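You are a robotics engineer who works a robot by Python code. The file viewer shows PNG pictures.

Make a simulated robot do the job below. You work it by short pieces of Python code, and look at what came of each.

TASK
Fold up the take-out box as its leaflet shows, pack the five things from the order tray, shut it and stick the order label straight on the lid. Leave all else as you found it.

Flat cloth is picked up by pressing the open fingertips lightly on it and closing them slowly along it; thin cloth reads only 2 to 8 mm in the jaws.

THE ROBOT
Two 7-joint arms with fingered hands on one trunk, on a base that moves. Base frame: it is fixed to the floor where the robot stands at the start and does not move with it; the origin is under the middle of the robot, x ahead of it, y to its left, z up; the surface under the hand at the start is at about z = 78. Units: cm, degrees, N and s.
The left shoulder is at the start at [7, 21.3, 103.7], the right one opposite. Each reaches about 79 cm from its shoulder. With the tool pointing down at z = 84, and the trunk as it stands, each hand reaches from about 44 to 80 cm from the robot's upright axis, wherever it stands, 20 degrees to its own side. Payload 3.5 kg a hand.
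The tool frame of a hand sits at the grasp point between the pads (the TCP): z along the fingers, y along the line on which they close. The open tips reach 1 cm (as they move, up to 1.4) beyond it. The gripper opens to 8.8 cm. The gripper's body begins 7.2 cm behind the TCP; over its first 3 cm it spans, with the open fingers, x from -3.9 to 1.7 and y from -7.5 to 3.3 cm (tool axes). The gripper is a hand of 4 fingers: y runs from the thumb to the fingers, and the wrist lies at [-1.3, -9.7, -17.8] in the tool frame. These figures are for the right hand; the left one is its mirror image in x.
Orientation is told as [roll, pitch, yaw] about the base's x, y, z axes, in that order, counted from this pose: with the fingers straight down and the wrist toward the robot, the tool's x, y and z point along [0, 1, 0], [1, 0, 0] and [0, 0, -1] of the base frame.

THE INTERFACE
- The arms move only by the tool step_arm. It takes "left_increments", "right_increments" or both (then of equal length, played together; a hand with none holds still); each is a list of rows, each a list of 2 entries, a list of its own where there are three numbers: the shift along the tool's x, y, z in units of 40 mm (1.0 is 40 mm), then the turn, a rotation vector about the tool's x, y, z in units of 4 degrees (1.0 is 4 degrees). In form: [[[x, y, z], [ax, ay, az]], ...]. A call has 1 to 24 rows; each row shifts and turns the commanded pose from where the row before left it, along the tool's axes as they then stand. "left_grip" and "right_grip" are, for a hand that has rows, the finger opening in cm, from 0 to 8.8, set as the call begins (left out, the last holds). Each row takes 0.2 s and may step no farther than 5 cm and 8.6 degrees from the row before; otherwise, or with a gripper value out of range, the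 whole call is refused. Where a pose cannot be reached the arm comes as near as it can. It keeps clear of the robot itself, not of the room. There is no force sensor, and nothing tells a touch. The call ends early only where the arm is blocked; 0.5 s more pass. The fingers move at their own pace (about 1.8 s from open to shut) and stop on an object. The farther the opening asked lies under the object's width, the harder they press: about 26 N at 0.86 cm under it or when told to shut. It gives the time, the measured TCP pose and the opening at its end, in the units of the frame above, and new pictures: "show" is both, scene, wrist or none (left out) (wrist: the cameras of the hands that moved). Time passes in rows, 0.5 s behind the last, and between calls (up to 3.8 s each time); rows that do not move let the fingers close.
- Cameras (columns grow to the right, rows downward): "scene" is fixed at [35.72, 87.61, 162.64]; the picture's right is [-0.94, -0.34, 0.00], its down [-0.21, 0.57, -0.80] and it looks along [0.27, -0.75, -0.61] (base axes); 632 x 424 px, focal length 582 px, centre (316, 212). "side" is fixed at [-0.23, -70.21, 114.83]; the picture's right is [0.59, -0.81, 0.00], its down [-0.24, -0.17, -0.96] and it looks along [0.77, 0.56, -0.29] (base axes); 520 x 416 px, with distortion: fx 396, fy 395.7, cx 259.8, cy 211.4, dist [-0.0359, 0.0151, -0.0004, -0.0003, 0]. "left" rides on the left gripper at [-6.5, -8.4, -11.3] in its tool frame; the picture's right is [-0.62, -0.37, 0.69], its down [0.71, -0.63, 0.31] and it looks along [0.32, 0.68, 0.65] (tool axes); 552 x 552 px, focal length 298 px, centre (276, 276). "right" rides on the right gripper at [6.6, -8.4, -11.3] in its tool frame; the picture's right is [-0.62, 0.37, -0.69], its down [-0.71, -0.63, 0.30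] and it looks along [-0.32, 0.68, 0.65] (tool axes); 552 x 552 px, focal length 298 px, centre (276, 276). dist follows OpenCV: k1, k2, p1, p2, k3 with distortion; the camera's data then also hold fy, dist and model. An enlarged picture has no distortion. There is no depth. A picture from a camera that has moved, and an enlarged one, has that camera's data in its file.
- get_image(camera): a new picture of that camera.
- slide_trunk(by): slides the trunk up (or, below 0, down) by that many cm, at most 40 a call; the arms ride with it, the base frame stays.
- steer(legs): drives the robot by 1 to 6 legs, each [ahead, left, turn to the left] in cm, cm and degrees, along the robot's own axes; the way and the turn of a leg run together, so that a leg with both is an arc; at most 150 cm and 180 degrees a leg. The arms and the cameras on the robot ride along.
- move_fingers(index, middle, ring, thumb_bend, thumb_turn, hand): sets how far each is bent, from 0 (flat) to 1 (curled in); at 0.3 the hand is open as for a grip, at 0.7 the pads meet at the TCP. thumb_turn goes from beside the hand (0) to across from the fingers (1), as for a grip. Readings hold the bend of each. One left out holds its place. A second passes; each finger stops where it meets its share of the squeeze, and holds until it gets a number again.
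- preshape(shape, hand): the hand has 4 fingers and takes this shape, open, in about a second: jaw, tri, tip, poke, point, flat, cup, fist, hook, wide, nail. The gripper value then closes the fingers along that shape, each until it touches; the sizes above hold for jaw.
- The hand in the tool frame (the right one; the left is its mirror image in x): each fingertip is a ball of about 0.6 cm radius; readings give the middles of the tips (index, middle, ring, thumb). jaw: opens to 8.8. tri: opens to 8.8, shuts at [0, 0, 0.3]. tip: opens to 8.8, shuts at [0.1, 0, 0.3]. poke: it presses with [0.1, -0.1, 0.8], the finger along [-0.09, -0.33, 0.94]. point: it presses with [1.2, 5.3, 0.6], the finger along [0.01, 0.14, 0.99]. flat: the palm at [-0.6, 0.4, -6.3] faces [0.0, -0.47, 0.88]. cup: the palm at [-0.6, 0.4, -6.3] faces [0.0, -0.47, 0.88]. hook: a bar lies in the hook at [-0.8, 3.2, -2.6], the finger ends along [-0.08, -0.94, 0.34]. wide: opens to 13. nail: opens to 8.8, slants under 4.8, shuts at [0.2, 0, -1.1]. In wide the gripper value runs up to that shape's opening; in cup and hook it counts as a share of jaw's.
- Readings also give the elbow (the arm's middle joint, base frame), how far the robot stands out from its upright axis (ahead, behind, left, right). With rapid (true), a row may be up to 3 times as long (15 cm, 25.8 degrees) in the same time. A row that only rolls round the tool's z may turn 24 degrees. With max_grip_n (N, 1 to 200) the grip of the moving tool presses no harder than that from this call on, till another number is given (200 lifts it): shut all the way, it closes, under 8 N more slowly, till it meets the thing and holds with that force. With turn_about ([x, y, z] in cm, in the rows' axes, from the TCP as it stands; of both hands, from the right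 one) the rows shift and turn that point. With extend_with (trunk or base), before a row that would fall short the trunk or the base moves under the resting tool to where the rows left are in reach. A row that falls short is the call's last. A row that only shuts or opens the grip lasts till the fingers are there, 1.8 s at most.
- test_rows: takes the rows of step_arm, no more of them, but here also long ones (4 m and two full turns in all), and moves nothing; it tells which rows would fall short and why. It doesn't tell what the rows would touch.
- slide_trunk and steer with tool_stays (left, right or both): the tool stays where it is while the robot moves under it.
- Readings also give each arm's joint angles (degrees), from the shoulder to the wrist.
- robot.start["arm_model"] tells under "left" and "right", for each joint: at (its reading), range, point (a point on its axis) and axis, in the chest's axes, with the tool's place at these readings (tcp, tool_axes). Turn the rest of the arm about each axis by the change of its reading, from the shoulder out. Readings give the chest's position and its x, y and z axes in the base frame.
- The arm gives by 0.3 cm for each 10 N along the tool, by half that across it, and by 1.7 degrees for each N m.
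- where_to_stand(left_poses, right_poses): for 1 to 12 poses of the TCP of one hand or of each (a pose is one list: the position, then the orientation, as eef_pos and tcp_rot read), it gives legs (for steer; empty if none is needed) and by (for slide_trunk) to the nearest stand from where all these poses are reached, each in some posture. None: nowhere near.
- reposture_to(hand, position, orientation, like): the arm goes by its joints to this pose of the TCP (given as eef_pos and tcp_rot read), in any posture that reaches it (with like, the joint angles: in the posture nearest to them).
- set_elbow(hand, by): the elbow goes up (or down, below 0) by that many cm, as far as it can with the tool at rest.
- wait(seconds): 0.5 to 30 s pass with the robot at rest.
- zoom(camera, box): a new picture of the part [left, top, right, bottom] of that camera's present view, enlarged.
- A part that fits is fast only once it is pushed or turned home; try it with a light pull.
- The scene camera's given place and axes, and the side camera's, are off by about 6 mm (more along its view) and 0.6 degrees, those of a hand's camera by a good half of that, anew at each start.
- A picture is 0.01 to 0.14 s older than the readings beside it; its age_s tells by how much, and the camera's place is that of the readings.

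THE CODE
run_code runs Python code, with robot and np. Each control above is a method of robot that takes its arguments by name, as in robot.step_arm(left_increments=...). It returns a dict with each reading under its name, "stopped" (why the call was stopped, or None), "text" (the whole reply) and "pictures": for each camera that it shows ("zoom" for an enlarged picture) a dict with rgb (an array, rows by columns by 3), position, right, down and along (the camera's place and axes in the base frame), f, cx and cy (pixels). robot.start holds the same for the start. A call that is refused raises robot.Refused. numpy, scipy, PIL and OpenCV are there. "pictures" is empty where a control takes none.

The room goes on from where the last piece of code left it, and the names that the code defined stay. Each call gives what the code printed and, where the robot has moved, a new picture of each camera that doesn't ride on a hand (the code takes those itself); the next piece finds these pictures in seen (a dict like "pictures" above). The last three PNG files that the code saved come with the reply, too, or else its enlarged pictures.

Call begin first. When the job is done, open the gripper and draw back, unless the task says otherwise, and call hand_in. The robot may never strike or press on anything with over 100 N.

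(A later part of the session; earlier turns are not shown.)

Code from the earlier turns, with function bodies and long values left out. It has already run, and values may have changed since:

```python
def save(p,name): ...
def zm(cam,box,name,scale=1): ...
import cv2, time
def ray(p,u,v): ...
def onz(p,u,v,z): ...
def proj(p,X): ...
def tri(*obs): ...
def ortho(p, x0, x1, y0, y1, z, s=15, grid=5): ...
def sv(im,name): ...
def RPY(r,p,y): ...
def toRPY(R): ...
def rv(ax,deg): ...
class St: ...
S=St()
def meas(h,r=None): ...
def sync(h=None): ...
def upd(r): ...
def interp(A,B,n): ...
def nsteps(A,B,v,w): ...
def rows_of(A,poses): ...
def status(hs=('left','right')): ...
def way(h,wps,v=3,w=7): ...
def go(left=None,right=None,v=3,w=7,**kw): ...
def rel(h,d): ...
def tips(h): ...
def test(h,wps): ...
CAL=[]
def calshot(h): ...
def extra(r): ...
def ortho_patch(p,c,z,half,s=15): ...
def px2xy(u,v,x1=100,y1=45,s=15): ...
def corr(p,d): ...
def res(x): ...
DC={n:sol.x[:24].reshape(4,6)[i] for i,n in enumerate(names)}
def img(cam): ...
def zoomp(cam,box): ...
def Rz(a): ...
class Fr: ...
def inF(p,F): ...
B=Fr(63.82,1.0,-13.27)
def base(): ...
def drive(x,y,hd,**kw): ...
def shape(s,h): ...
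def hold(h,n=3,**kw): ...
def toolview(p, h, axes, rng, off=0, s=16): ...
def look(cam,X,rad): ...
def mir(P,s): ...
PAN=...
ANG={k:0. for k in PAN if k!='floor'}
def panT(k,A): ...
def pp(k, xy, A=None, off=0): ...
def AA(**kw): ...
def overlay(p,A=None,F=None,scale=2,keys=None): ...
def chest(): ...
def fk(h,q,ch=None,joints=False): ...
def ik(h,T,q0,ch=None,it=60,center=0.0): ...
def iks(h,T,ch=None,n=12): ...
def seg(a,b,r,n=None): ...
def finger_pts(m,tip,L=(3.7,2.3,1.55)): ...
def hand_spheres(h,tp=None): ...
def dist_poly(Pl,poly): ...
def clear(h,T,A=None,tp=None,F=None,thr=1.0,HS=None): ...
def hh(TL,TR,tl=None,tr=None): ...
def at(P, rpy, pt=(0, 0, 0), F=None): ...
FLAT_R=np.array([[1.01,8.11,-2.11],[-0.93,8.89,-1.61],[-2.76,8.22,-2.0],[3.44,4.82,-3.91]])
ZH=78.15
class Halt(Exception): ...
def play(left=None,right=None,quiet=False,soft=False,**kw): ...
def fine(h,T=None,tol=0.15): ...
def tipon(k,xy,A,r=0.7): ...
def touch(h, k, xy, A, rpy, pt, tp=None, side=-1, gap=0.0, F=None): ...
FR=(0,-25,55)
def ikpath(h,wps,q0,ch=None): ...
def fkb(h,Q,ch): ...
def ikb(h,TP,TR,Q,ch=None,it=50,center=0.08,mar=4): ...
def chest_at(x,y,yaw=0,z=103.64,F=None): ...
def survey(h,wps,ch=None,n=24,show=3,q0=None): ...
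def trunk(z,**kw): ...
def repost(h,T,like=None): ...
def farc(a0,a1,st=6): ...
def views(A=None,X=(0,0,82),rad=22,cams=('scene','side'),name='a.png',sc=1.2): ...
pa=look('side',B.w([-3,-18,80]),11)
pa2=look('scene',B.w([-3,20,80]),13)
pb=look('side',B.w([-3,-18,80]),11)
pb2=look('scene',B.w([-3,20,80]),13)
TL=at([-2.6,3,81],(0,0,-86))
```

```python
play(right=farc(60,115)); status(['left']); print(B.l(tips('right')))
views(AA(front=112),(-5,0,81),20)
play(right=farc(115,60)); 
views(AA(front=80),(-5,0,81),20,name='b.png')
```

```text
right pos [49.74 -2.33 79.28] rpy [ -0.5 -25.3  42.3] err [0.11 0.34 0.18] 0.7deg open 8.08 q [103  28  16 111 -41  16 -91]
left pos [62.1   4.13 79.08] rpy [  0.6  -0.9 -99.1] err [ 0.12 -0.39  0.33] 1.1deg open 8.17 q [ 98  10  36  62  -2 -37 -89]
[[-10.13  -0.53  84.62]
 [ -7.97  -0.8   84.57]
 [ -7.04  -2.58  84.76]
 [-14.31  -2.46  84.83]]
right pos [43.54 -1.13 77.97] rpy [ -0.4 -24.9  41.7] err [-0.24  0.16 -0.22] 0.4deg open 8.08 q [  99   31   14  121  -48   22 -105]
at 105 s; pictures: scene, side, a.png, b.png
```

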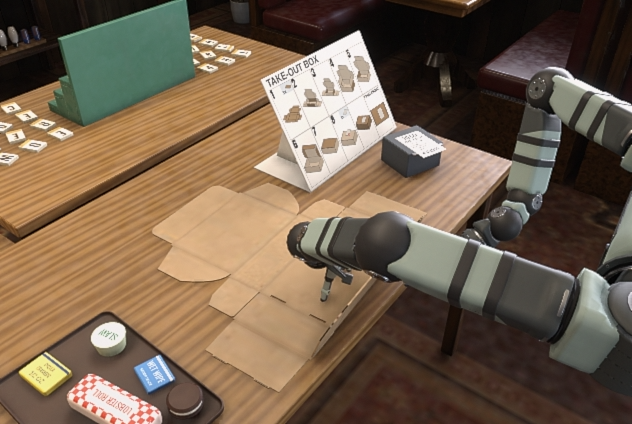

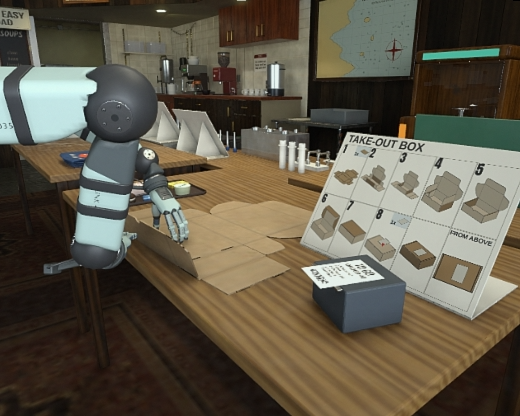

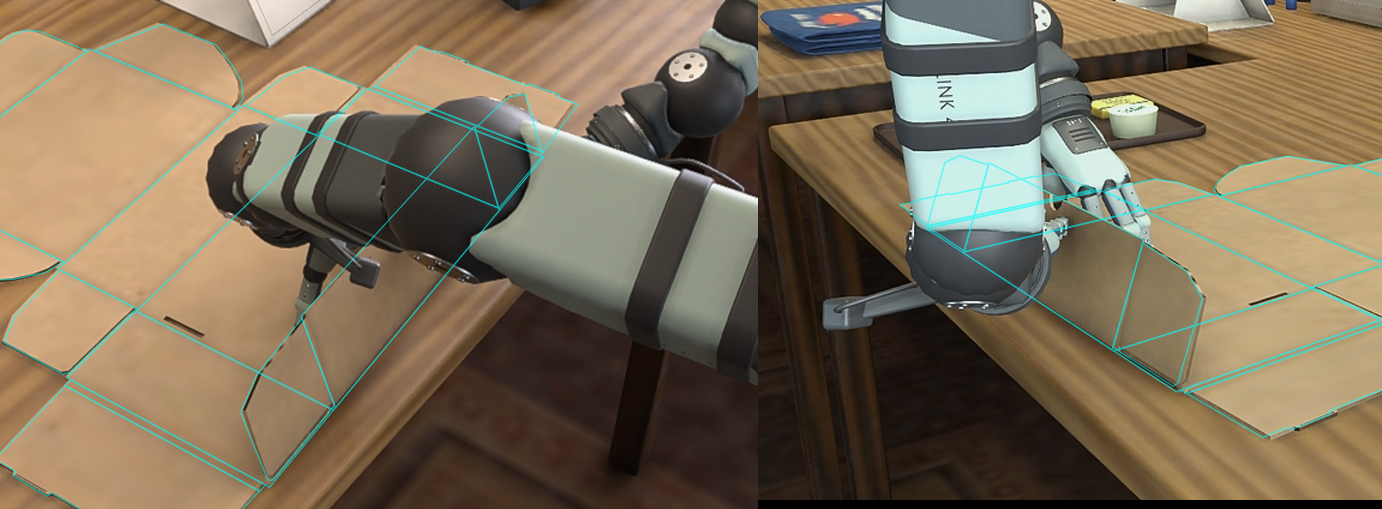

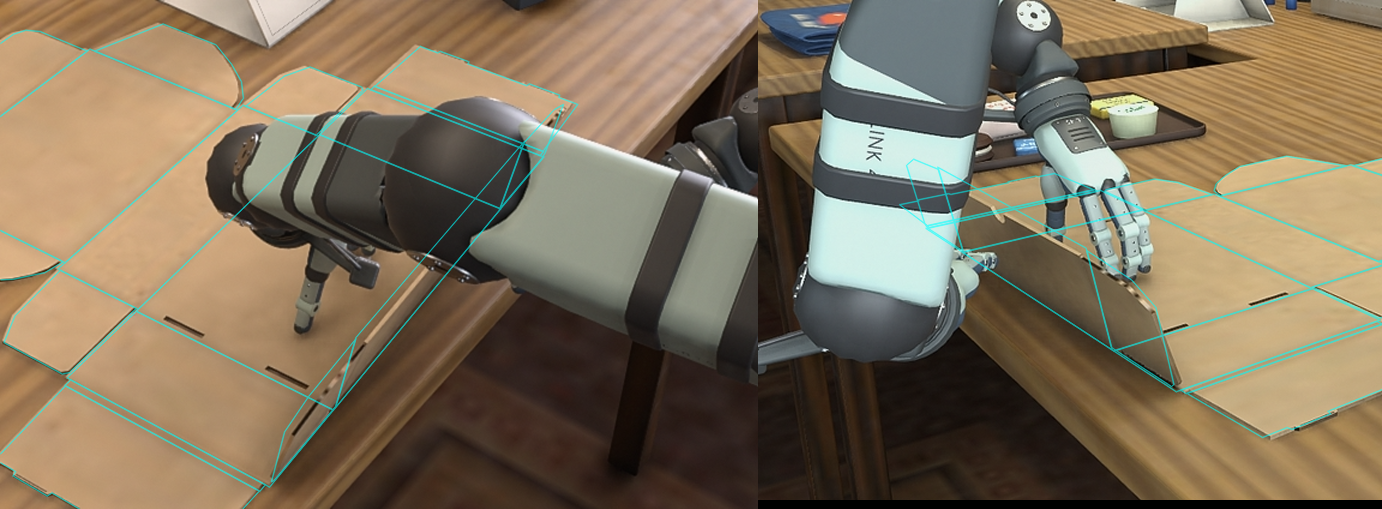

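```python
def grad(p):
    if 'gx' not in p:
        g=cv2.GaussianBlur(p['rgb'].astype('float32'),(0,0),1.0); p['gx']=cv2.Sobel(g,cv2.CV_32F,1,0)/8; p['gy']=cv2.Sobel(g,cv2.CV_32F,0,1)/8
    return p['gx'],p['gy']
def edge_score(p,keys,A,F):
    gx,gy=grad(p); tot=0
    for k in keys:
        W=F.w(pp(k,PAN[k][3],A)); W2=np.roll(W,-1,0)
        for a,b in zip(W,W2):
            n=max(2,int(np.linalg.norm(b-a)*2)); X=a+(b-a)*((np.arange(n)+.5)/n)[:,None]
            if np.min((X-p['position'])@p['along'])<2: continue
            uv=proj(p,X); d=uv[-1]-uv[0]; d/=np.linalg.norm(d)+1e-9; uv=(uv-.5).astype('float32')
            G=cv2.remap(gx,uv[:,:1],uv[:,1:],cv2.INTER_LINEAR)[:,0]*(-d[1])+cv2.remap(gy,uv[:,:1],uv[:,1:],cv2.INTER_LINEAR)[:,0]*d[0]
            g=np.linalg.norm(G,axis=1); tot+=(g/(g+8)).sum()
    return tot
def desc(k): return [k]+sum([desc(c) for c in PAN if PAN[c][0]==k],[])
def scan(ps,k,lo,hi,keys=None,A=None):
    A=A or ANG; th=np.arange(lo,hi,0.5); sc=np.array([sum(edge_score(p,keys or desc(k),{**A,k:t},B) for p in ps) for t in th])
    i=sc.argmax(); print(k,'=',th[i],'score %.0f / median %.0f'%(sc[i],np.median(sc))); return th[i]
scan([S.p_scene,S.p_side],'front',60,100)
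go(left=at([-2.6,3,80.5],(0,0,-86)),quiet=True); go(left=at([1,3,80.5],(0,0,-86))); fine('left'); go(left=at([1,3,78.75],(0,0,-86)),v=1)
T=touch('right','front',(-15.6,-3),AA(front=131),FR,FLAT_R[2],FLAT_R)
print({k:v for k,v in clear('left',S.cmd['left'],AA(front=131),thr=2).items() if k[1] not in ('floor','table')},hh(S.cmd['left'],T))
play(right=farc(60,131)); print(B.l(tips('right')))
views(AA(front=128),(-5,0,81),20); scan([S.p_scene,S.p_side],'front',100,150)
play(right=farc(131,65)); 
views(AA(front=88),(-5,0,81),20,name='b.png'); ANG['front']=scan([S.p_scene,S.p_side],'front',60,120)
```

```text
front = 73.5 score 206 / median 154
left pos [65.68  3.61 80.32] rpy [  0.    0.  -99.3] err [ 0.2  -0.08 -0.18] 0.0deg open 8.76 q [ 94   5  36  45  -1 -48 -87]
left pos [65.68  3.54 79.19] rpy [  0.3  -0.3 -99.4] err [ 0.2  -0.15  0.44] 0.4deg open 8.73 q [ 92   4  36  43  -2 -48 -88]
{} 5.0
right pos [51.18 -2.89 78.3 ] rpy [ -0.6 -25.2  42.2] err [-0.05  0.15  0.03] 0.6deg open 8.08 q [101  27  17 106 -40  14 -89]
[[ -8.59  -0.74  83.62]
 [ -6.42  -1.02  83.57]
 [ -5.49  -2.77  83.75]
 [-12.77  -2.66  83.84]]
front = 134.0 score 124 / median 107
right pos [44.24 -1.17 78.35] rpy [ -0.1 -24.9  41.7] err [-0.01  0.23 -0.15] 0.2deg open 8.08 q [ 100   31   14  121  -46   22 -103]
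front = 88.0 score 162 / median 123
at 115 s; pictures: scene, side, a.png, b.png
```

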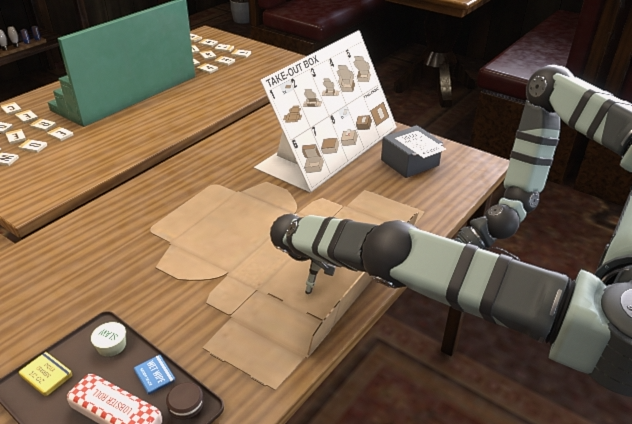

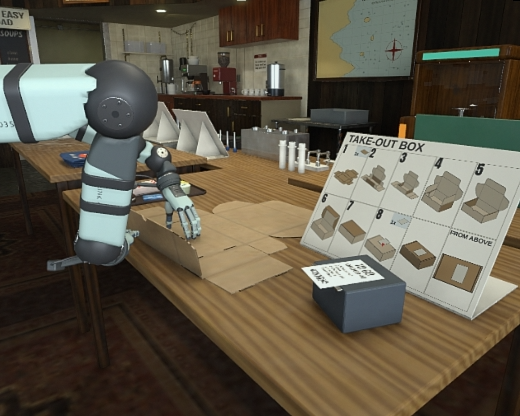

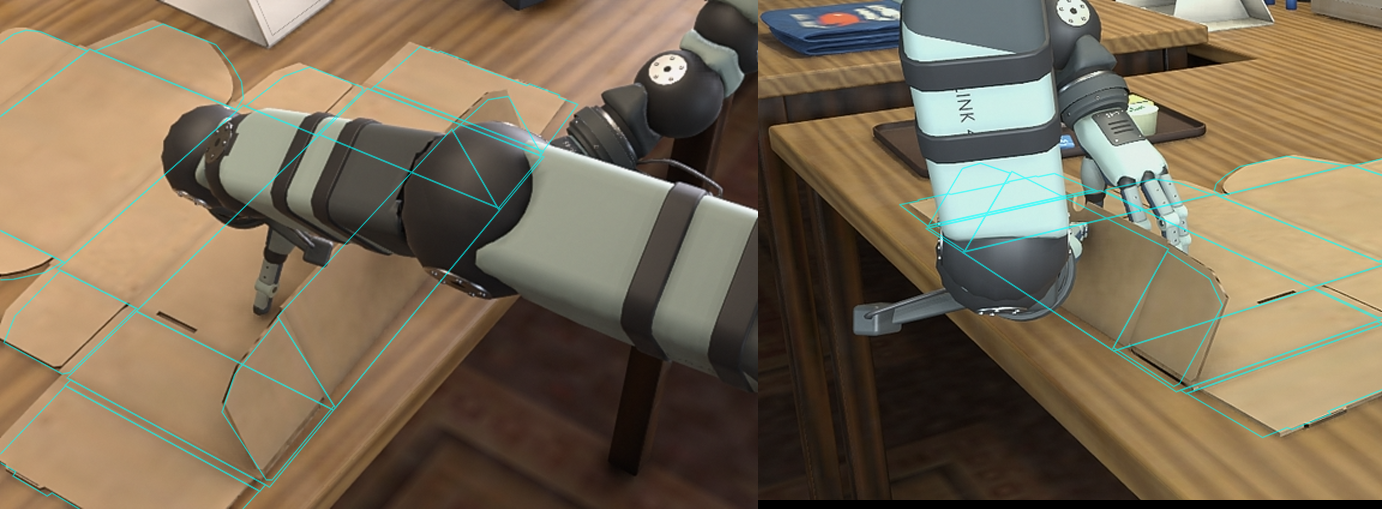

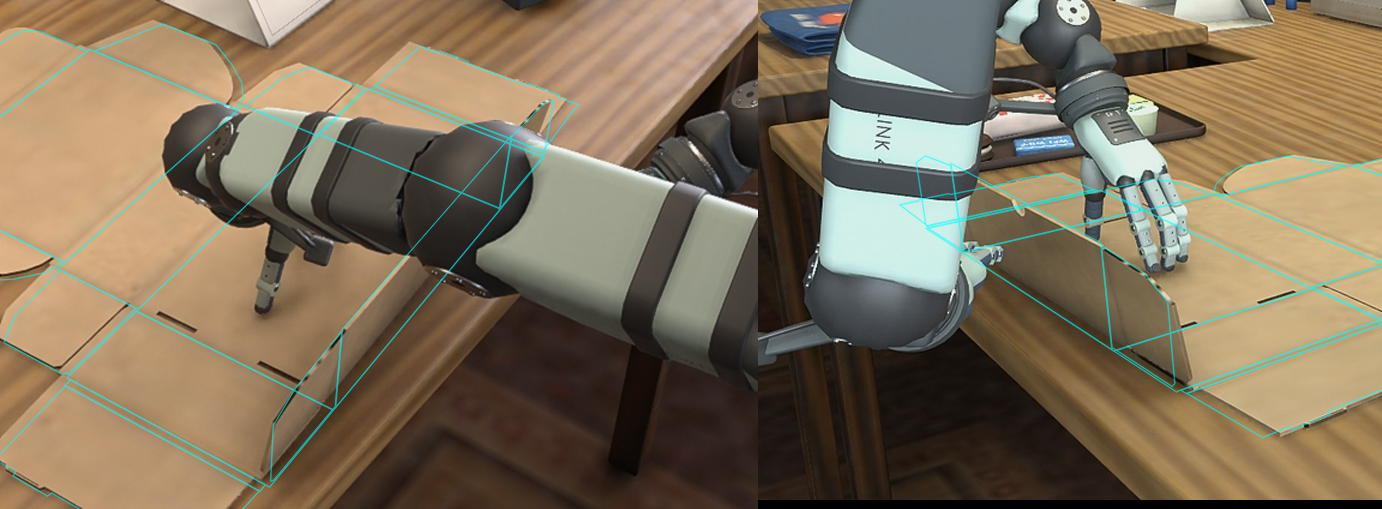

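```python
from scipy.optimize import minimize
def samples(keys,A,dens=2):
    X=[];D=[]
    for k in keys:
        W=pp(k,PAN[k][3],A); W2=np.roll(W,-1,0)
        for a,b in zip(W,W2):
            n=max(1,int(np.linalg.norm(b-a)*dens)); X.append(a+(b-a)*((np.arange(n)+.5)/n)[:,None]); D.append(np.tile((b-a)/np.linalg.norm(b-a),(n,1)))
    if 'floor' in keys:
        for sx in (1,-1):
            for y in (12.5,12.86,-12.5,-12.86):
                X.append(np.c_[sx*np.linspace(3.1,6.4,12),np.full(12,y),np.full(12,ZH+.1)]); D.append(np.tile([1.,0,0],(12,1)))
    return np.vstack(X),np.vstack(D)
def gradS(p,sg):
    key='g%g'%sg
    if key not in p:
        g=cv2.GaussianBlur(p['rgb'].astype('float32'),(0,0),0.9); gx=cv2.Sobel(g,cv2.CV_32F,1,0)/8; gy=cv2.Sobel(g,cv2.CV_32F,0,1)/8
        xx=(gx*gx).sum(2);xy=(gx*gy).sum(2);yy=(gy*gy).sum(2); m=np.sqrt(xx+yy)+1e-6; w=1/(m*(m+8))
        T=np.dstack([xx*w,xy*w,yy*w]); p[key]=cv2.GaussianBlur(T,(0,0),sg) if sg>0 else T
    return p[key]
def sc2(p,X,D,sg):
    ok=(X-p['position'])@p['along']>2; X=X[ok]; D=D[ok]
    if len(X)==0: return 0
    uv=proj(p,X); d=proj(p,X+0.1*D)-uv; d/=np.linalg.norm(d,axis=1,keepdims=True)+1e-9; uv=(uv-.5).astype('float32')
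    T=cv2.remap(gradS(p,sg),uv[:,:1],uv[:,1:],cv2.INTER_LINEAR)[:,0]; nx,ny=-d[:,1],d[:,0]
    return float((T[:,0]*(nx*nx-.6*ny*ny)+2*T[:,1]*nx*ny*1.6+T[:,2]*(ny*ny-.6*nx*nx)).sum())
def fitpose(ps,keys,sgs=(8,4,2,0.7),A=None,setit=True):
    global B
    X,D=samples(keys,A or ANG); x=np.zeros(3)
    def mk(x): o=B.w([x[0],x[1],0]); return Fr(o[0],o[1],B.yaw+x[2]*3)
    for sg in sgs:
        f=lambda x:-sum(sc2(p,mk(x).w(X),D@mk(x).R.T,sg) for p in ps)
        x=minimize(f,x,method='Nelder-Mead',options=dict(initial_simplex=np.vstack([x,x+np.eye(3)*max(.1,sg*.08)]),xatol=.01,fatol=.01)).x
    F=mk(x); print('pose shift',x[:2],'yaw %.2f'%(x[2]*3),'->',F.o[:2],'%.2f'%F.yaw,'score %.0f'%-f(x))
    if setit: B=F
    return F
def scan(ps,k,lo,hi,keys=None,A=None,setit=True):
    A=A or ANG; th=np.arange(lo,hi,0.5); sc=[]
    for t in th:
        X,D=samples(keys or desc(k),{**A,k:t}); sc.append(sum(sc2(p,B.w(X),D@B.R.T,0.7) for p in ps))
    sc=np.array(sc); i=sc.argmax(); far=np.abs(th-th[i])>5; j=np.argmax(np.where(far,sc,-1e9))
    print(k,'=',th[i],'score %.0f (next %.0f at %g, median %.0f)'%(sc[i],sc[j],th[j],np.median(sc)))
    if setit: A[k]=th[i]
    return th[i]
B0=B
flatk=[k for k in PAN if k not in desc('front')]
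fitpose([S.p_scene,S.p_side],flatk)
scan([S.p_scene,S.p_side],'front',60,120)
sv(np.hstack([overlay(S.p_scene,scale=1.2)[:500],overlay(S.p_side,scale=1.2)[:500]]),'a.png')
```

```text
pose shift [ 1.02 -0.13] yaw 0.38 -> [64.79  0.64] -12.89 score 747
front = 78.5 score 143 (next 118 at 65.5, median 70)
at 115 s; pictures: a.png
```

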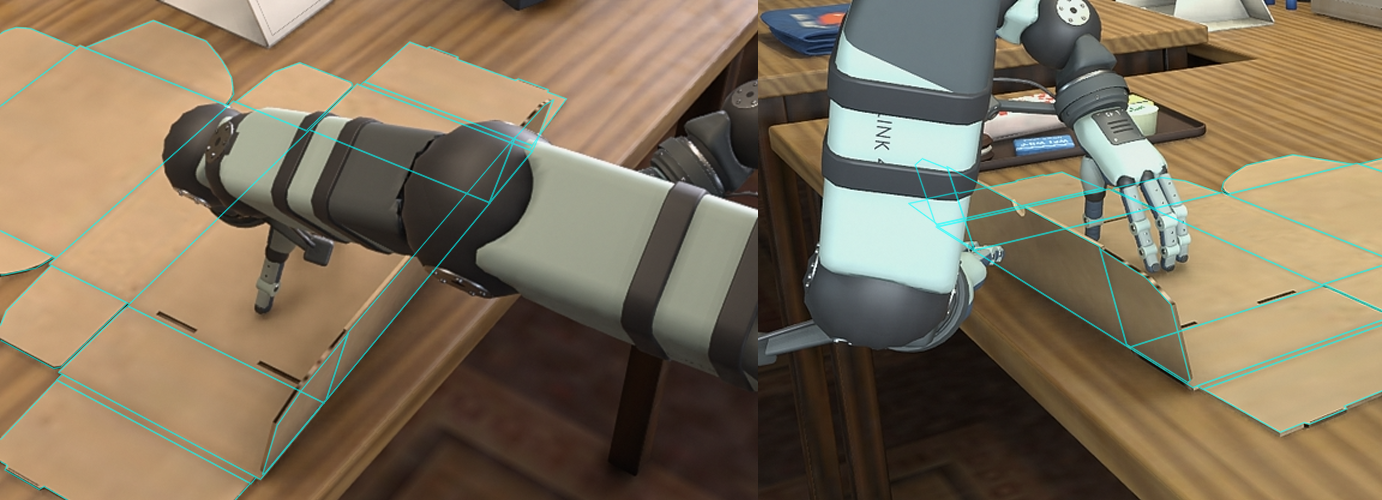

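```python
status(); print(S.r['left_fingertips'], B.l(tips('left')))
go(left=rel('left',[0,0,2]),quiet=True); go(left=at([1.5,3,80.8],(0,0,-86))); fine('left'); go(left=at([1.5,3,78.55],(0,0,-86)),v=1)
views(None,(-5,0,81),20); fitpose([S.p_scene,S.p_side],flatk,sgs=(3,0.7))
play(right=farc(65,137)); hold('right',5); status(['left']); print(B.l(tips('right')),S.r['left_fingertips'])
views(AA(front=134),(-5,0,81),20); fitpose([S.p_scene,S.p_side],flatk,sgs=(4,2,0.7)); scan([S.p_scene,S.p_side],'front',100,150)
play(right=farc(137,68)); 
views(AA(front=88),(-5,0,81),20,name='b.png'); fitpose([S.p_scene,S.p_side],flatk,sgs=(4,2,0.7)); scan([S.p_scene,S.p_side],'front',60,120)
```

```text
left pos [65.56  3.38 79.27] rpy [  0.3  -0.6 -99.5] err [ 0.08 -0.31  0.52] 0.7deg open 8.79 q [ 92   4  36  43  -2 -48 -88]
right pos [44.24 -1.17 78.35] rpy [ -0.1 -24.9  41.7] err [-0.01  0.23 -0.15] 0.2deg open 8.08 q [ 100   31   14  121  -46   22 -103]
[[-0.48, 4.93, 0.24], [0.9, 5.04, 0.4], [2.3, 5.02, 0.0], [-0.01, -5.11, 0.07]] [[-0.04 -2.1  79.08]
 [ 1.34 -2.13 78.93]
 [ 2.73 -2.03 79.33]
 [-0.17  7.95 79.15]]
left pos [67.12  3.24 80.68] rpy [ -0.1   0.1 -98.9] err [ 0.2   0.02 -0.12] 0.1deg open 8.8 q [ 91   2  36  35  -2 -54 -86]
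left pos [66.85  3.37 79.07] rpy [  0.5  -0.9 -98.9] err [-0.07  0.15  0.52] 1.0deg open 8.73 q [ 88   2  36  34  -4 -53 -87]
pose shift [-0. -0.] yaw -0.02 -> [64.79  0.63] -12.91 score 791
right pos [52.63 -3.37 77.83] rpy [ -0.7 -25.2  42.7] err [-0.12  0.24 -0.01] 0.7deg open 8.08 q [100  26  17 101 -41  11 -86]
left pos [66.98  3.11 79.11] rpy [  0.8  -1.3 -98.8] err [ 0.06 -0.11  0.56] 1.5deg open 8.31 q [ 88   2  36  33  -4 -53 -87]
[[ -8.14  -0.63  83.19]
 [ -5.97  -0.9   83.15]
 [ -5.07  -2.75  83.19]
 [-12.31  -2.57  83.39]] [[-0.48, 4.93, 0.24], [1.03, 4.95, 0.27], [2.3, 5.02, 0.0], [0.02, -4.92, 0.26]]
pose shift [ 0.18 -0.07] yaw 0.27 -> [64.94  0.53] -12.65 score 721
front = 131.5 score 129 (next 105 at 137, median 65)
right pos [45.73 -2.07 78.49] rpy [ -0.1 -24.9  42.2] err [ 0.04  0.08 -0.18] 0.2deg open 8.08 q [ 100   31   15  117  -44   18 -100]
pose shift [-0.01  0.02] yaw -0.01 -> [64.94  0.54] -12.66 score 738
front = 92.5 score 151 (next 109 at 66, median 83)
at 126 s; pictures: scene, side, a.png, b.png
```

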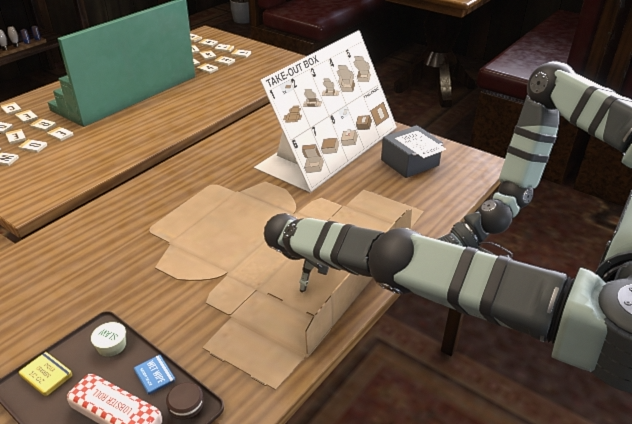

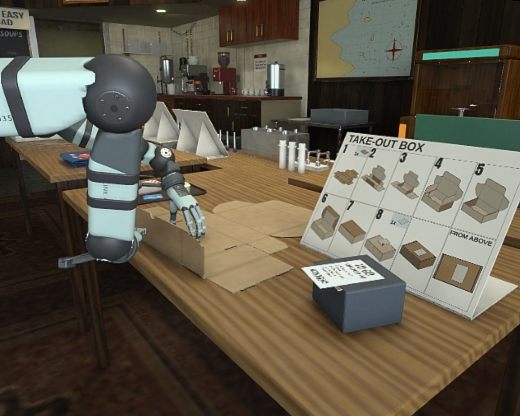

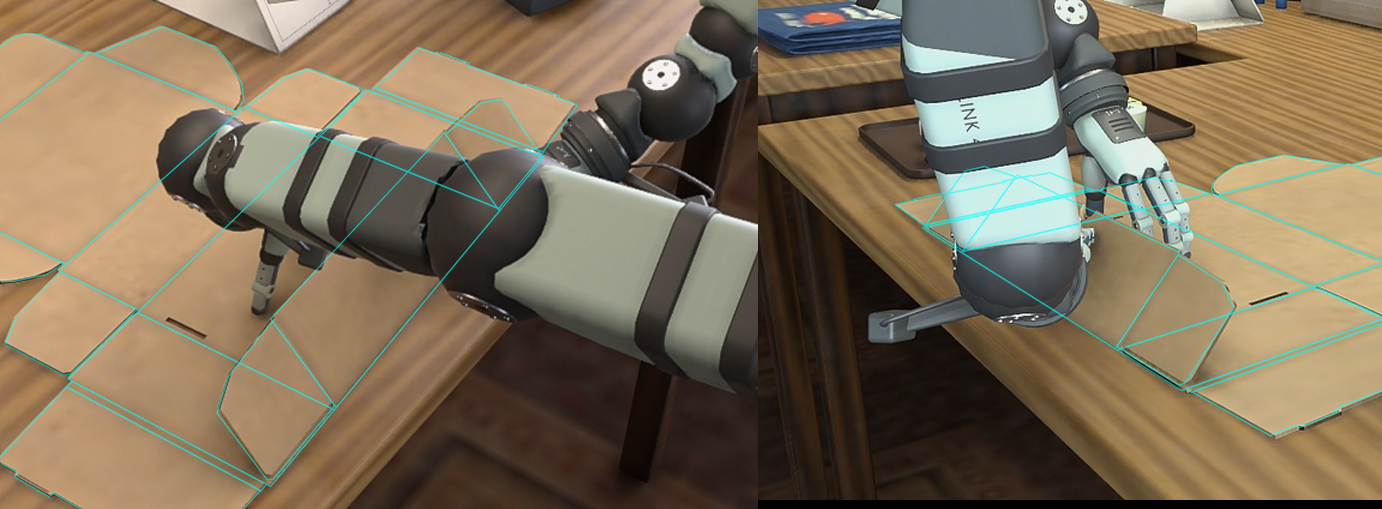

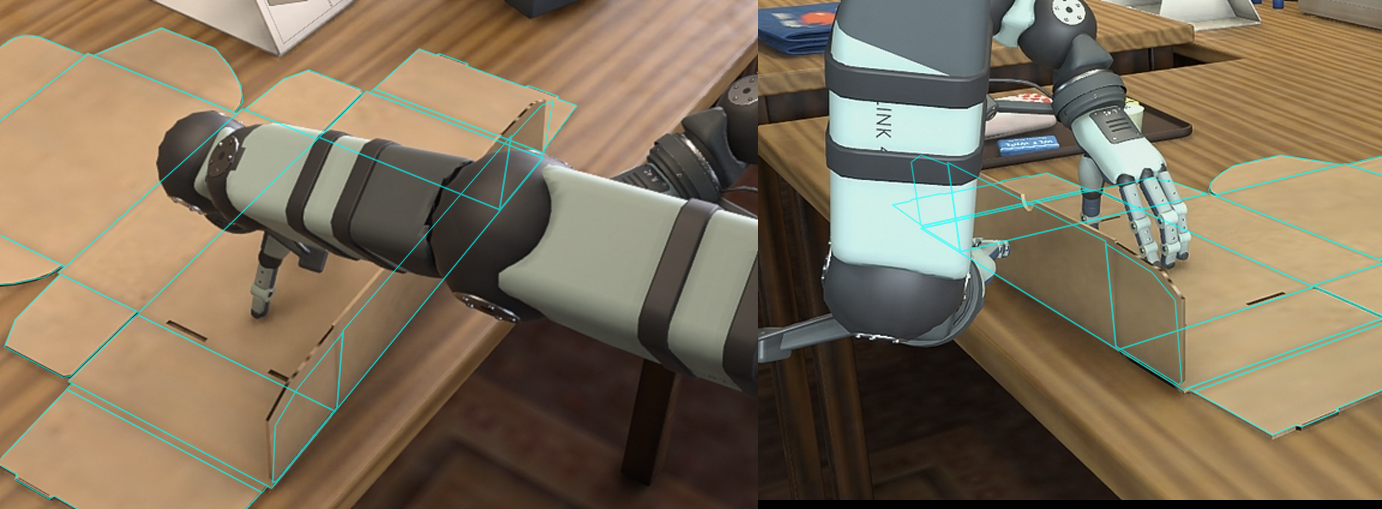

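```python
ANG['front']=92
FLAT_L=FLAT_R*[-1,1,1]
FD=np.array([0,0.8,0.6]); PN=np.array([0,-0.6,0.8])   # finger direction / palm normal of the flat hand
def HO(f,n):
    # box-frame tool rotation with flat-finger direction f and palm normal (about) n
    f=np.array(f,float); f/=np.linalg.norm(f); n=np.array(n,float); n-=f*(n@f); n/=np.linalg.norm(n)
    return np.array([f,n,np.cross(f,n)]).T@np.array([FD,PN,np.cross(FD,PN)])
def Ry(a): return rv([0,1,0],a)
def backR(th,slope=20,yaw=0):
    n=Ry(-th)@[0,0,1]; f=rv([0,0,1],yaw)@np.array([0,-np.cos(np.radians(slope)),-np.sin(np.radians(slope))]); return HO(f,n)
Bp=Fr(*B.w([-4,0,0])[:2],B.yaw)
wl=[at([25,26,82],backR(0,25,10),FLAT_L[1],Bp),at([25,16.5,80],backR(0,25,10),FLAT_L[1],Bp)]+[at(pp('lid',(24.5,16.5),AA(back=th,lid=15),-1),backR(th,20,5),FLAT_L[1],Bp) for th in (20,50,77)]
wl2=[at(pp('back',(15.5,11),AA(back=th),-.7),backR(th,12,-5),FLAT_L[1],Bp) for th in (45,90,135)]
wr=[at([-9,0,84],(0,0,0)),at([-9,0,104],(0,25,0))]; wr2=[at([4,2,79],(0,0,60),F=Bp),at([-3,-19,79],(0,0,90),F=Bp)]
for c in [(-50,5,-25,104),(-50,8,-15,106),(-47,8,-25,108)]:
    ch=chest_at(*c); print(c)
    survey('left',wl,ch,show=2); survey('left',wl2,ch,show=1); survey('right',wr+wr2,ch,show=2)
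```

```text
(-50, 5, -25, 104)
err 0.1 marg 10 [ 69  57  94  12   0 -99  74] [151  69 -17  81 -70 -72  47] elbow [-9. 35. 97.] [-16.  44. 111.] 
err 8.4 marg 5 [165  92  -5  71  -4 -66  78] [153  69 -17  82 -66 -72  45] elbow [-20.  47. 102.] [-16.  44. 111.] [6.6 8.4 7.5 0.  0. ]
err 0.0 marg 28 [ 58  70  99  65  -3 -87  25] [129  61 -14  92 -50 -60 -48] elbow [-13.  41.  98.] [-12.  40. 110.] 
err 0.0 marg 6 [127 -12  68 110  54  12   8] [ 113   14   38   81    7  -51 -111] elbow [-28. -19. 120.] [-30. -34. 113.] 
err 15.5 marg 4 [  34  -12  126  113   -4  110 -150] [  88   19   92   66   76  -32 -154] elbow [-33. -17.  81.] [-29. -35. 103.] [ 0.  15.5  9.6  0. ]
(-50, 8, -15, 106)
err 1.1 marg 22 [ 73  47  89  24   7 -86  68] [123  66  31  86 -20 -71  14] elbow [-12.  41. 100.] [-19.  49. 111.] [1.1 0.  0.  0.  0. ]
err 12.0 marg 13 [121  79  25  82 -26 -54  90] [120  54  11  76 -71 -63  47] elbow [-23.  53. 107.] [-15.  45. 112.] [12.  0.  0.  0.  0.]
err 0.0 marg 28 [ 67  49  89  53   1 -87  22] [108  52  18  87 -36 -58 -51] elbow [-13.  42.  98.] [-13.  44. 109.] 
err 0.0 marg 21 [127  -1  59 122  54  19  14] [ 116   29   29   89    7  -47 -116] elbow [-24. -18. 123.] [-28. -33. 116.] 
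err 16.6 marg 4 [  26    0  136  124    0  110 -149] [  85   39   93   78   73  -30 -152] elbow [-34. -16.  80.] [-29. -36. 104.] [ 0.5 16.6 10.1  0. ]
(-47, 8, -25, 108)
err 0.0 marg 35 [ 54  71 105  46   1 -80  69] [117  93  62  97  45 -65 -28] elbow [-11.  45. 101.] [-18.  51. 107.] 
err 0.0 marg 21 [ 60  69 105  41  30 -81  45] [ 82  93  93  98  39 -66 -25] elbow [ -9.  43. 102.] [-18.  51. 108.] 
err 0.0 marg 35 [ 49  69 109  71  23 -80   0] [ 87  84  62 101  24 -54 -90] elbow [-11.  44. 100.] [-14.  49. 106.] 
err 0.0 marg 16 [118  -7  67 119  60  24  10] [ 110   20   37   85   11  -47 -119] elbow [-23. -19. 121.] [-28. -33. 116.] 
err 15.9 marg 4 [  37    3  112  121  -30  108 -160] [  83   26   94   72   74  -28 -157] elbow [-32. -21.  85.] [-29. -35. 105.] [ 0.  15.9  8.5  0. ]
at 126 s; pictures: none, as the robot has not moved
```

```python
go(left=rel('left',[0,0,4]),right=at([-17,-8,90],FR,FLAT_R[2]))
go(left=at([-4,20,100],(0,0,-50)),right=at([-12,-12,101],(0,-10,30),FLAT_R[2]))
shape('jaw','right'); shape('flat','left')
def stand(x,y,yaw,F=None,**kw):
    F=F or B; t=F.w([x,y,0]); drive(t[0],t[1],F.yaw+yaw,**kw)
stand(-60,0,-25); print(B.l(meas('right')[0]),B.l(meas('left')[0]))
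```

```text
left pos [66.7   3.29 82.58] rpy [  0.2  -0.2 -98.8] err [-0.22  0.07  0.03] 0.3deg open 8.75 q [ 94   4  35  41  -3 -52 -85]
right pos [40.14 -5.68 84.52] rpy [ -0.3 -24.8  42.1] err [ 0.28  0.27 -0.19] 0.5deg open 8.08 q [ 117   43    1  134  -44   13 -108]
STOPPED: None ['right hand out of reach, approached as far as the arm can: row 6 (row 6: joint 4 at its end (1 is at the shoulder); short by 0.7 cm and 2.0 degrees)']
left pos [65.71 15.23 94.06] rpy [ -0.1  -0.4 -74.5] err [ 0.29 -5.7  -5.94] 11.9deg open 8.32 q [125  27  31  85   6 -31 -73]
right pos [41.38 -7.43 92.51] rpy [  0.6 -15.7  27.2] err [-1.    0.78 -5.09] 11.5deg open 8.08 q [146  23  -8 144 -35  25 -72]
Traceback (most recent call last):
  File "code28", line 3, in <module>
    go(left=at([-4,20,100],(0,0,-50)),right=at([-12,-12,101],(0,-10,30),FLAT_R[2]))
    ~~^^^^^^^^^^^^^^^^^^^^^^^^^^^^^^^^^^^^^^^^^^^^^^^^^^^^^^^^^^^^^^^^^^^^^^^^^^^^^
  File "code6", line 57, in go
    return play(**{h:interp(S.cmd[h],T[h],n) for h in T},**kw)
  File "code14", line 7, in play
    if not ok and not soft: raise Halt('move stopped')
                            ^^^^^^^^^^^^^^^^^^^^^^^^^^
Halt: move stopped
at 132 s; pictures: scene, side
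```

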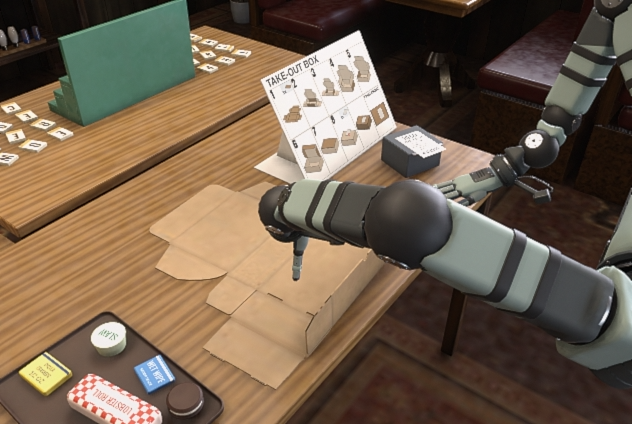

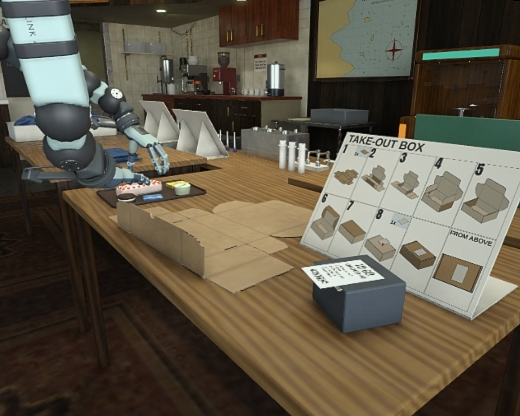

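```python
go(left=at([-4,20,100],(0,0,-50)),right=at([-7,-8,98],(0,0,20)))
shape('jaw','right'); shape('flat','left')
def stand(x,y,yaw,F=None,**kw):
    F=F or B; t=F.w([x,y,0]); drive(t[0],t[1],F.yaw+yaw,**kw)
stand(-48,7,-25); print(B.l(meas('right')[0]),B.l(meas('left')[0]))
trunk(106.5)
go(right=at([-9,-2,96],(0,0,0)),left=at([12,28,102],(0,0,-60)))
```

```text
left pos [ 65.29  20.8  100.09] rpy [ -0.2   0.4 -63. ] err [-0.13 -0.13  0.09] 0.6deg open 8.32 q [138  34  29  92  16 -30 -68]
right pos [56.61 -5.38 98.02] rpy [0.  0.1 6.8] err [0.26 0.35 0.02] 0.6deg open 8.08 q [149  -8   8 108  -8  -4  -5]
base [ 19.77  17.76 -37.6 ] None []
[ -2.1  -23.12  97.92] [11.85  0.86 99.96]
chest [20.05, 17.74, 106.64] None []
left pos [ 82.67  25.45 101.94] rpy [ -0.1  -0.1 -72.7] err [-0.11  0.22 -0.06] 0.1deg open 0.0 q [ 170   66   22   85   64  -39 -105]
right pos [55.62  0.6  95.89] rpy [ -0.4   0.1 -13.1] err [-0.1   0.04 -0.11] 0.6deg open 8.06 q [157  -6  58 119  32  -5  12]
at 145 s; pictures: scene, side
```

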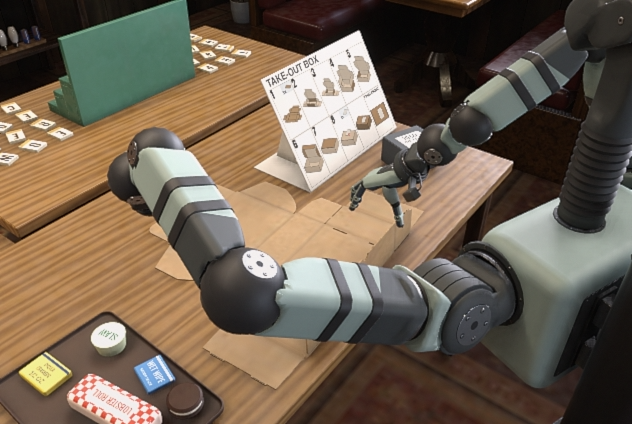

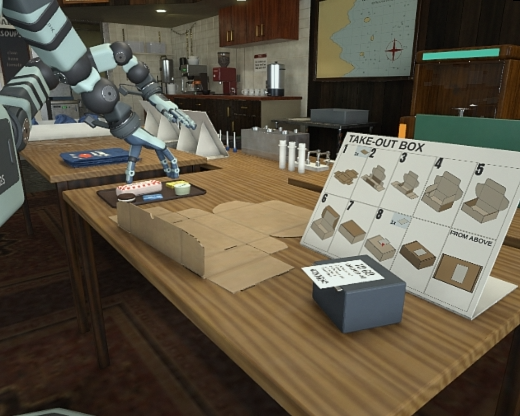

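```python
pT1=zoomp('scene',[0,290,230,424]); pT2=zoomp('side',[90,150,215,250]); pT3=corr(CAL[10],DC['left'])
sv(cv2.resize(pT1['rgb'],None,fx=2,fy=2,interpolation=cv2.INTER_CUBIC),'a.png'); sv(cv2.resize(pT2['rgb'],None,fx=2,fy=2,interpolation=cv2.INTER_CUBIC),'b.png')
sv(cv2.resize(pT3['rgb'][330:552,130:400],None,fx=4,fy=4,interpolation=cv2.INTER_CUBIC),'c.png')
```

```text
at 147 s; pictures: a.png, b.png, c.png
```

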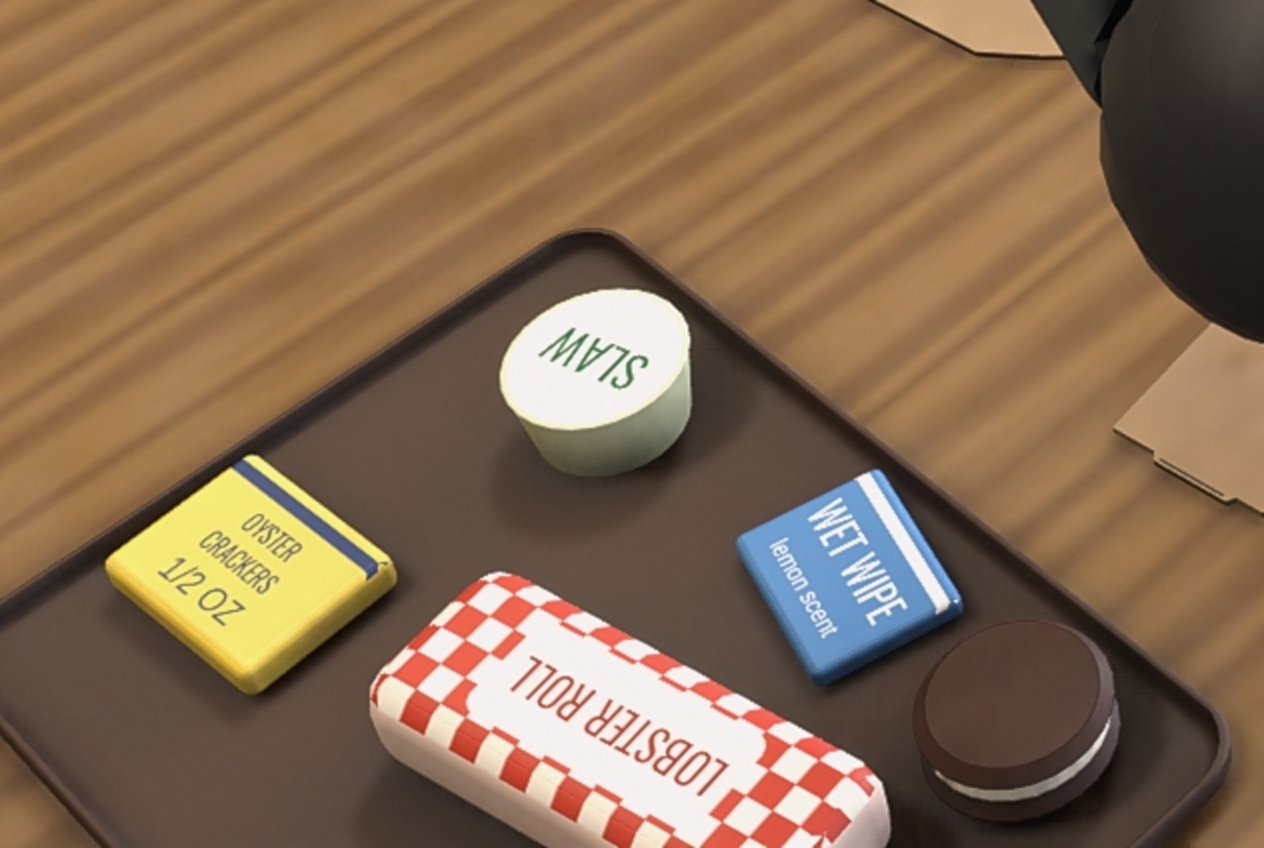

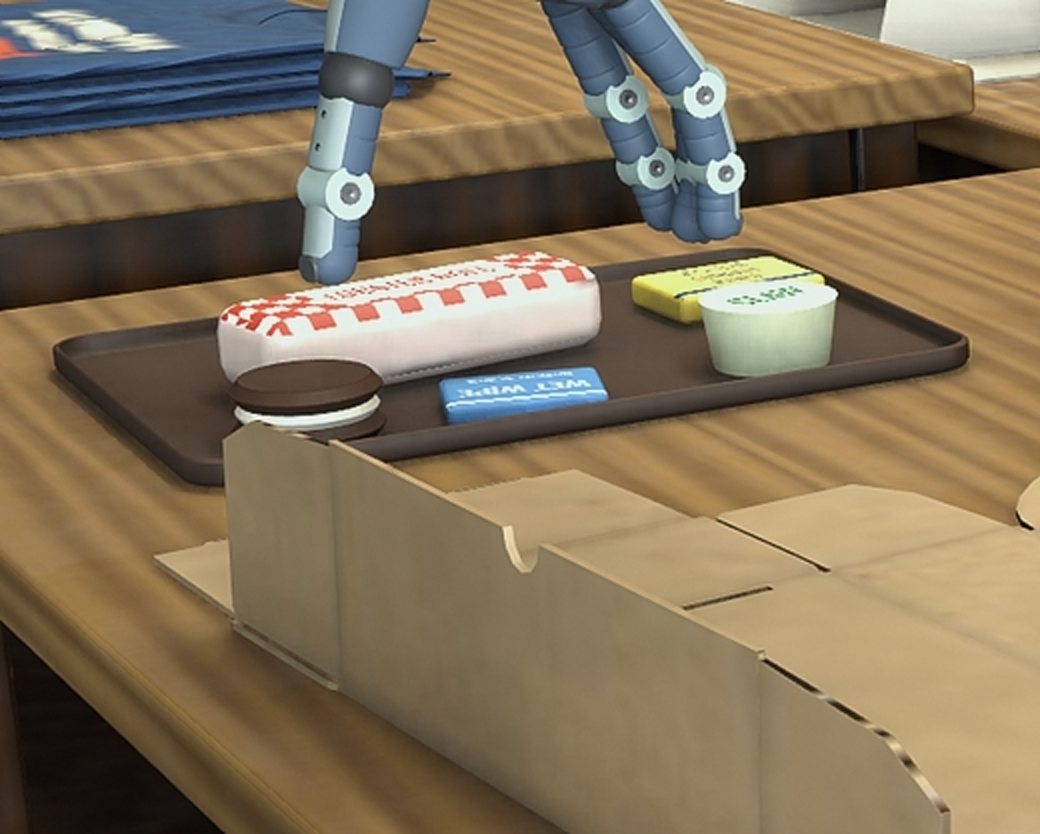

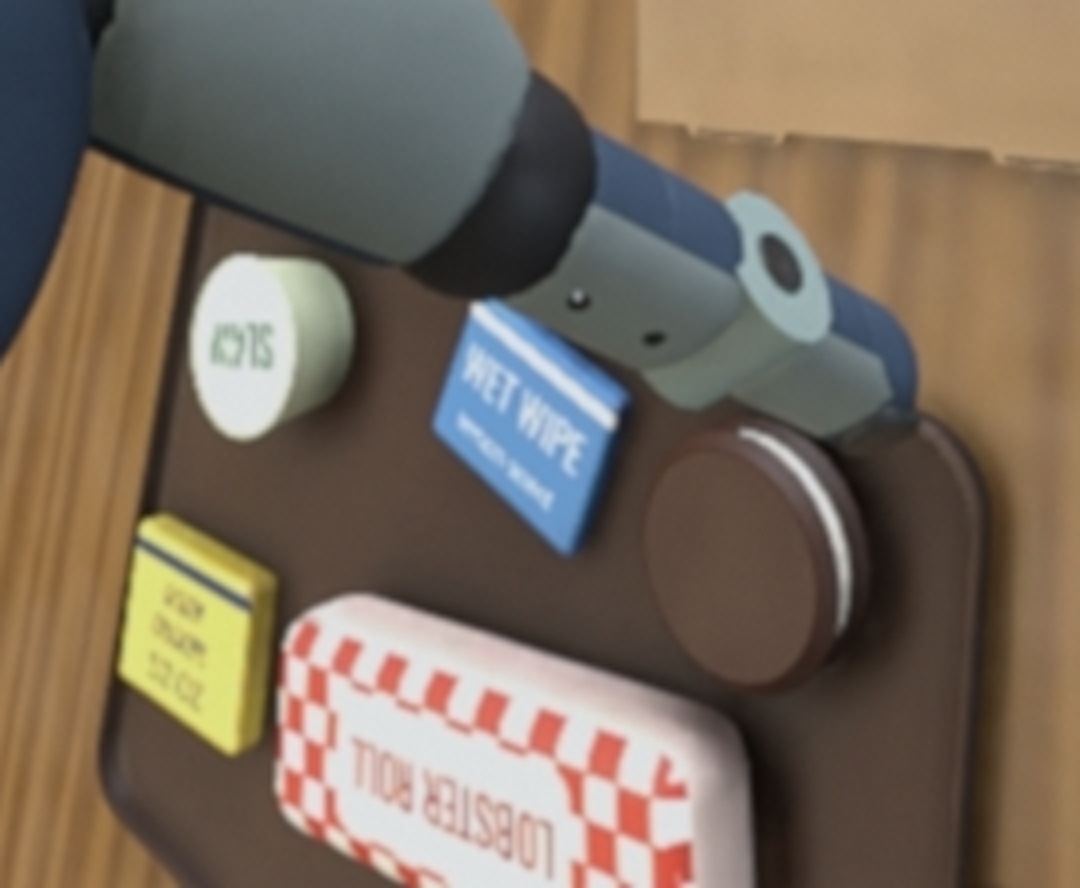

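```python
IT={}
for n,a,b,c in [('slaw',(595,359),(768,297),(243,346)),('wipe',(850,572),(523,386),(520,425)),('pie',(1012,694),(307,376),(733,565)),('roll',(620,722),(410,285),(455,790)),('crack',(250,562),(728,276),(187,640))]:
    X,e=tri((pT1,a[0]/2,a[1]/2),(pT2,b[0]/2,b[1]/2),(pT3,130+c[0]/4,330+c[1]/4)); IT[n]=X; print(n,X,B.l(X),e)
OBS=[('slaw',IT['slaw'],3.1),('pie',IT['pie'],3.2),('wipe',IT['wipe'],4),('crack',IT['crack'],4.5)]+[('roll',IT['roll']+B.R@[d,d*0.13,0],3.6) for d in (-6,-3,0,3,6)]
def obsclear(h,T,tp=None):
    Sx=np.vstack(list(hand_spheres(h,tp).values())); W=Sx[:,:3]@T[1].T+T[0]; best=(99,'')
    for n,c,r in OBS:
        d=(np.hypot(np.maximum(np.linalg.norm(W[:,:2]-c[:2],axis=1)-r,0),np.maximum(W[:,2]-c[2],0))-Sx[:,3]).min()
        best=min(best,(round(float(d),1),n))
    return best
for sl in (20,25,30):
    T=at([25,16.5,79.8],backR(0,sl,10),FLAT_L[1],Bp); print(sl,obsclear('left',T),{k:v for k,v in clear('left',T,F=Bp,thr=2).items() if k[1]=='table'})
TW=at([21,27,97],backR(0,25,10),FLAT_L[1],Bp)
H,e,m=survey('left',[TW]+wl)
```

```text
slaw [95.54 33.92 81.17] [22.54 39.27 81.17] [0.02, 0.04, 0.06]
wipe [84.34 37.05 79.06] [10.94 39.87 79.06] [0.15, 0.09, 0.12]
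pie [76.23 40.2  80.7 ] [ 2.33 41.17 80.7 ] [0.03, 0.09, 0.11]
roll [85.82 45.7  81.88] [10.48 48.64 81.88] [0.09, 0.06, 0.08]
crack [101.89  43.65  79.53] [26.61 50.16 79.53] [0.09, 0.11, 0.13]
20 (2.2, 'slaw') {('index', 'table'): 0.98, ('index_tip', 'table'): 1.41, ('middle', 'table'): 1.21, ('middle_tip', 'table'): 1.15, ('ring', 'table'): 1.07, ('ring_tip', 'table'): 1.5}
25 (4.0, 'slaw') {('index', 'table'): 1.19, ('index_tip', 'table'): 1.49, ('middle', 'table'): 1.26, ('middle_tip', 'table'): 1.15, ('ring', 'table'): 1.27, ('ring_tip', 'table'): 1.57}
30 (5.6, 'slaw') {('index', 'table'): 1.4, ('index_tip', 'table'): 1.56, ('middle', 'table'): 1.3, ('middle_tip', 'table'): 1.16, ('ring', 'table'): 1.47, ('ring_tip', 'table'): 1.63}
err 0.0 marg 31 [114  84  71  61  46 -75  51] [128  91  54  93  51 -67 -31] elbow [-15.  48. 108.] [-18.  49. 106.] 
err 0.0 marg 13 [137  82  21  62 -41 -75 117] [148  62 -25  89 -71 -62  38] elbow [-15.  48. 108.] [-13.  44. 116.] 
err 0.0 marg 10 [136  85  44  65  27 -75  66] [147  61 -25  88 -74 -61  39] elbow [-16.  48. 108.] [-13.  44. 116.]
at 147 s; pictures: none, as the robot has not moved
```

```python
go(left=at([12,28,106],(0,0,-60)))
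repost('left',(TW[0]+[0,0,5],TW[1]),H[0])
go(left=TW)
go(right=at([-8.85,-2,90],(0,0,0)),right_grip=5); fine('right')
go(right=at([-8.85,-2,84],(0,0,0)),v=1.5)
def grip(h,w,n=None,rows=1):
    kw={h+'_grip':w}
    if n: kw['max_grip_n']=n
    play(**{h:[S.cmd[h]]*rows},quiet=True,**kw); print(h,'opening',S.r[h+'_opening'],np.array(S.r[h+'_fingertips']).tolist())
grip('right',0,12)
views(None,(-9,-2,84),8,cams=('side','right'),sc=1.2)
```

```text
left pos [ 82.77  25.26 105.91] rpy [ -0.1   0.  -72.7] err [-0.01  0.03 -0.09] 0.1deg open 0.0 q [ 169   60   25   79   68  -45 -106]
left pos [ 88.49  25.91 110.65] rpy [179.7  61.9 -92.8] err [-0.01  0.02  0.05] 0.2deg open 0.0 q [131  78  61  54  62 -77  43]
left pos [ 88.32  26.06 105.45] rpy [179.7  61.9 -92.8] err [-0.18  0.17 -0.15] 0.2deg open 0.0 q [114  84  73  60  50 -75  47]
right pos [55.92  0.44 89.72] rpy [ -0.3   0.2 -13.1] err [ 0.06 -0.09 -0.28] 0.6deg open 4.88 q [147 -10  56 120  35   6  13]
right pos [56.08  0.65 84.19] rpy [  0.1  -0.3 -12.5] err [0.22 0.12 0.19] 0.4deg open 4.88 q [136 -14  54 119  38  16  13]
right opening 0.0 [[0.5, 0.09, 0.27], [-0.93, 0.19, 0.32], [-2.3, 0.13, 0.03], [0.07, -0.92, 0.14]]
at 162 s; pictures: scene, side, a.png
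```

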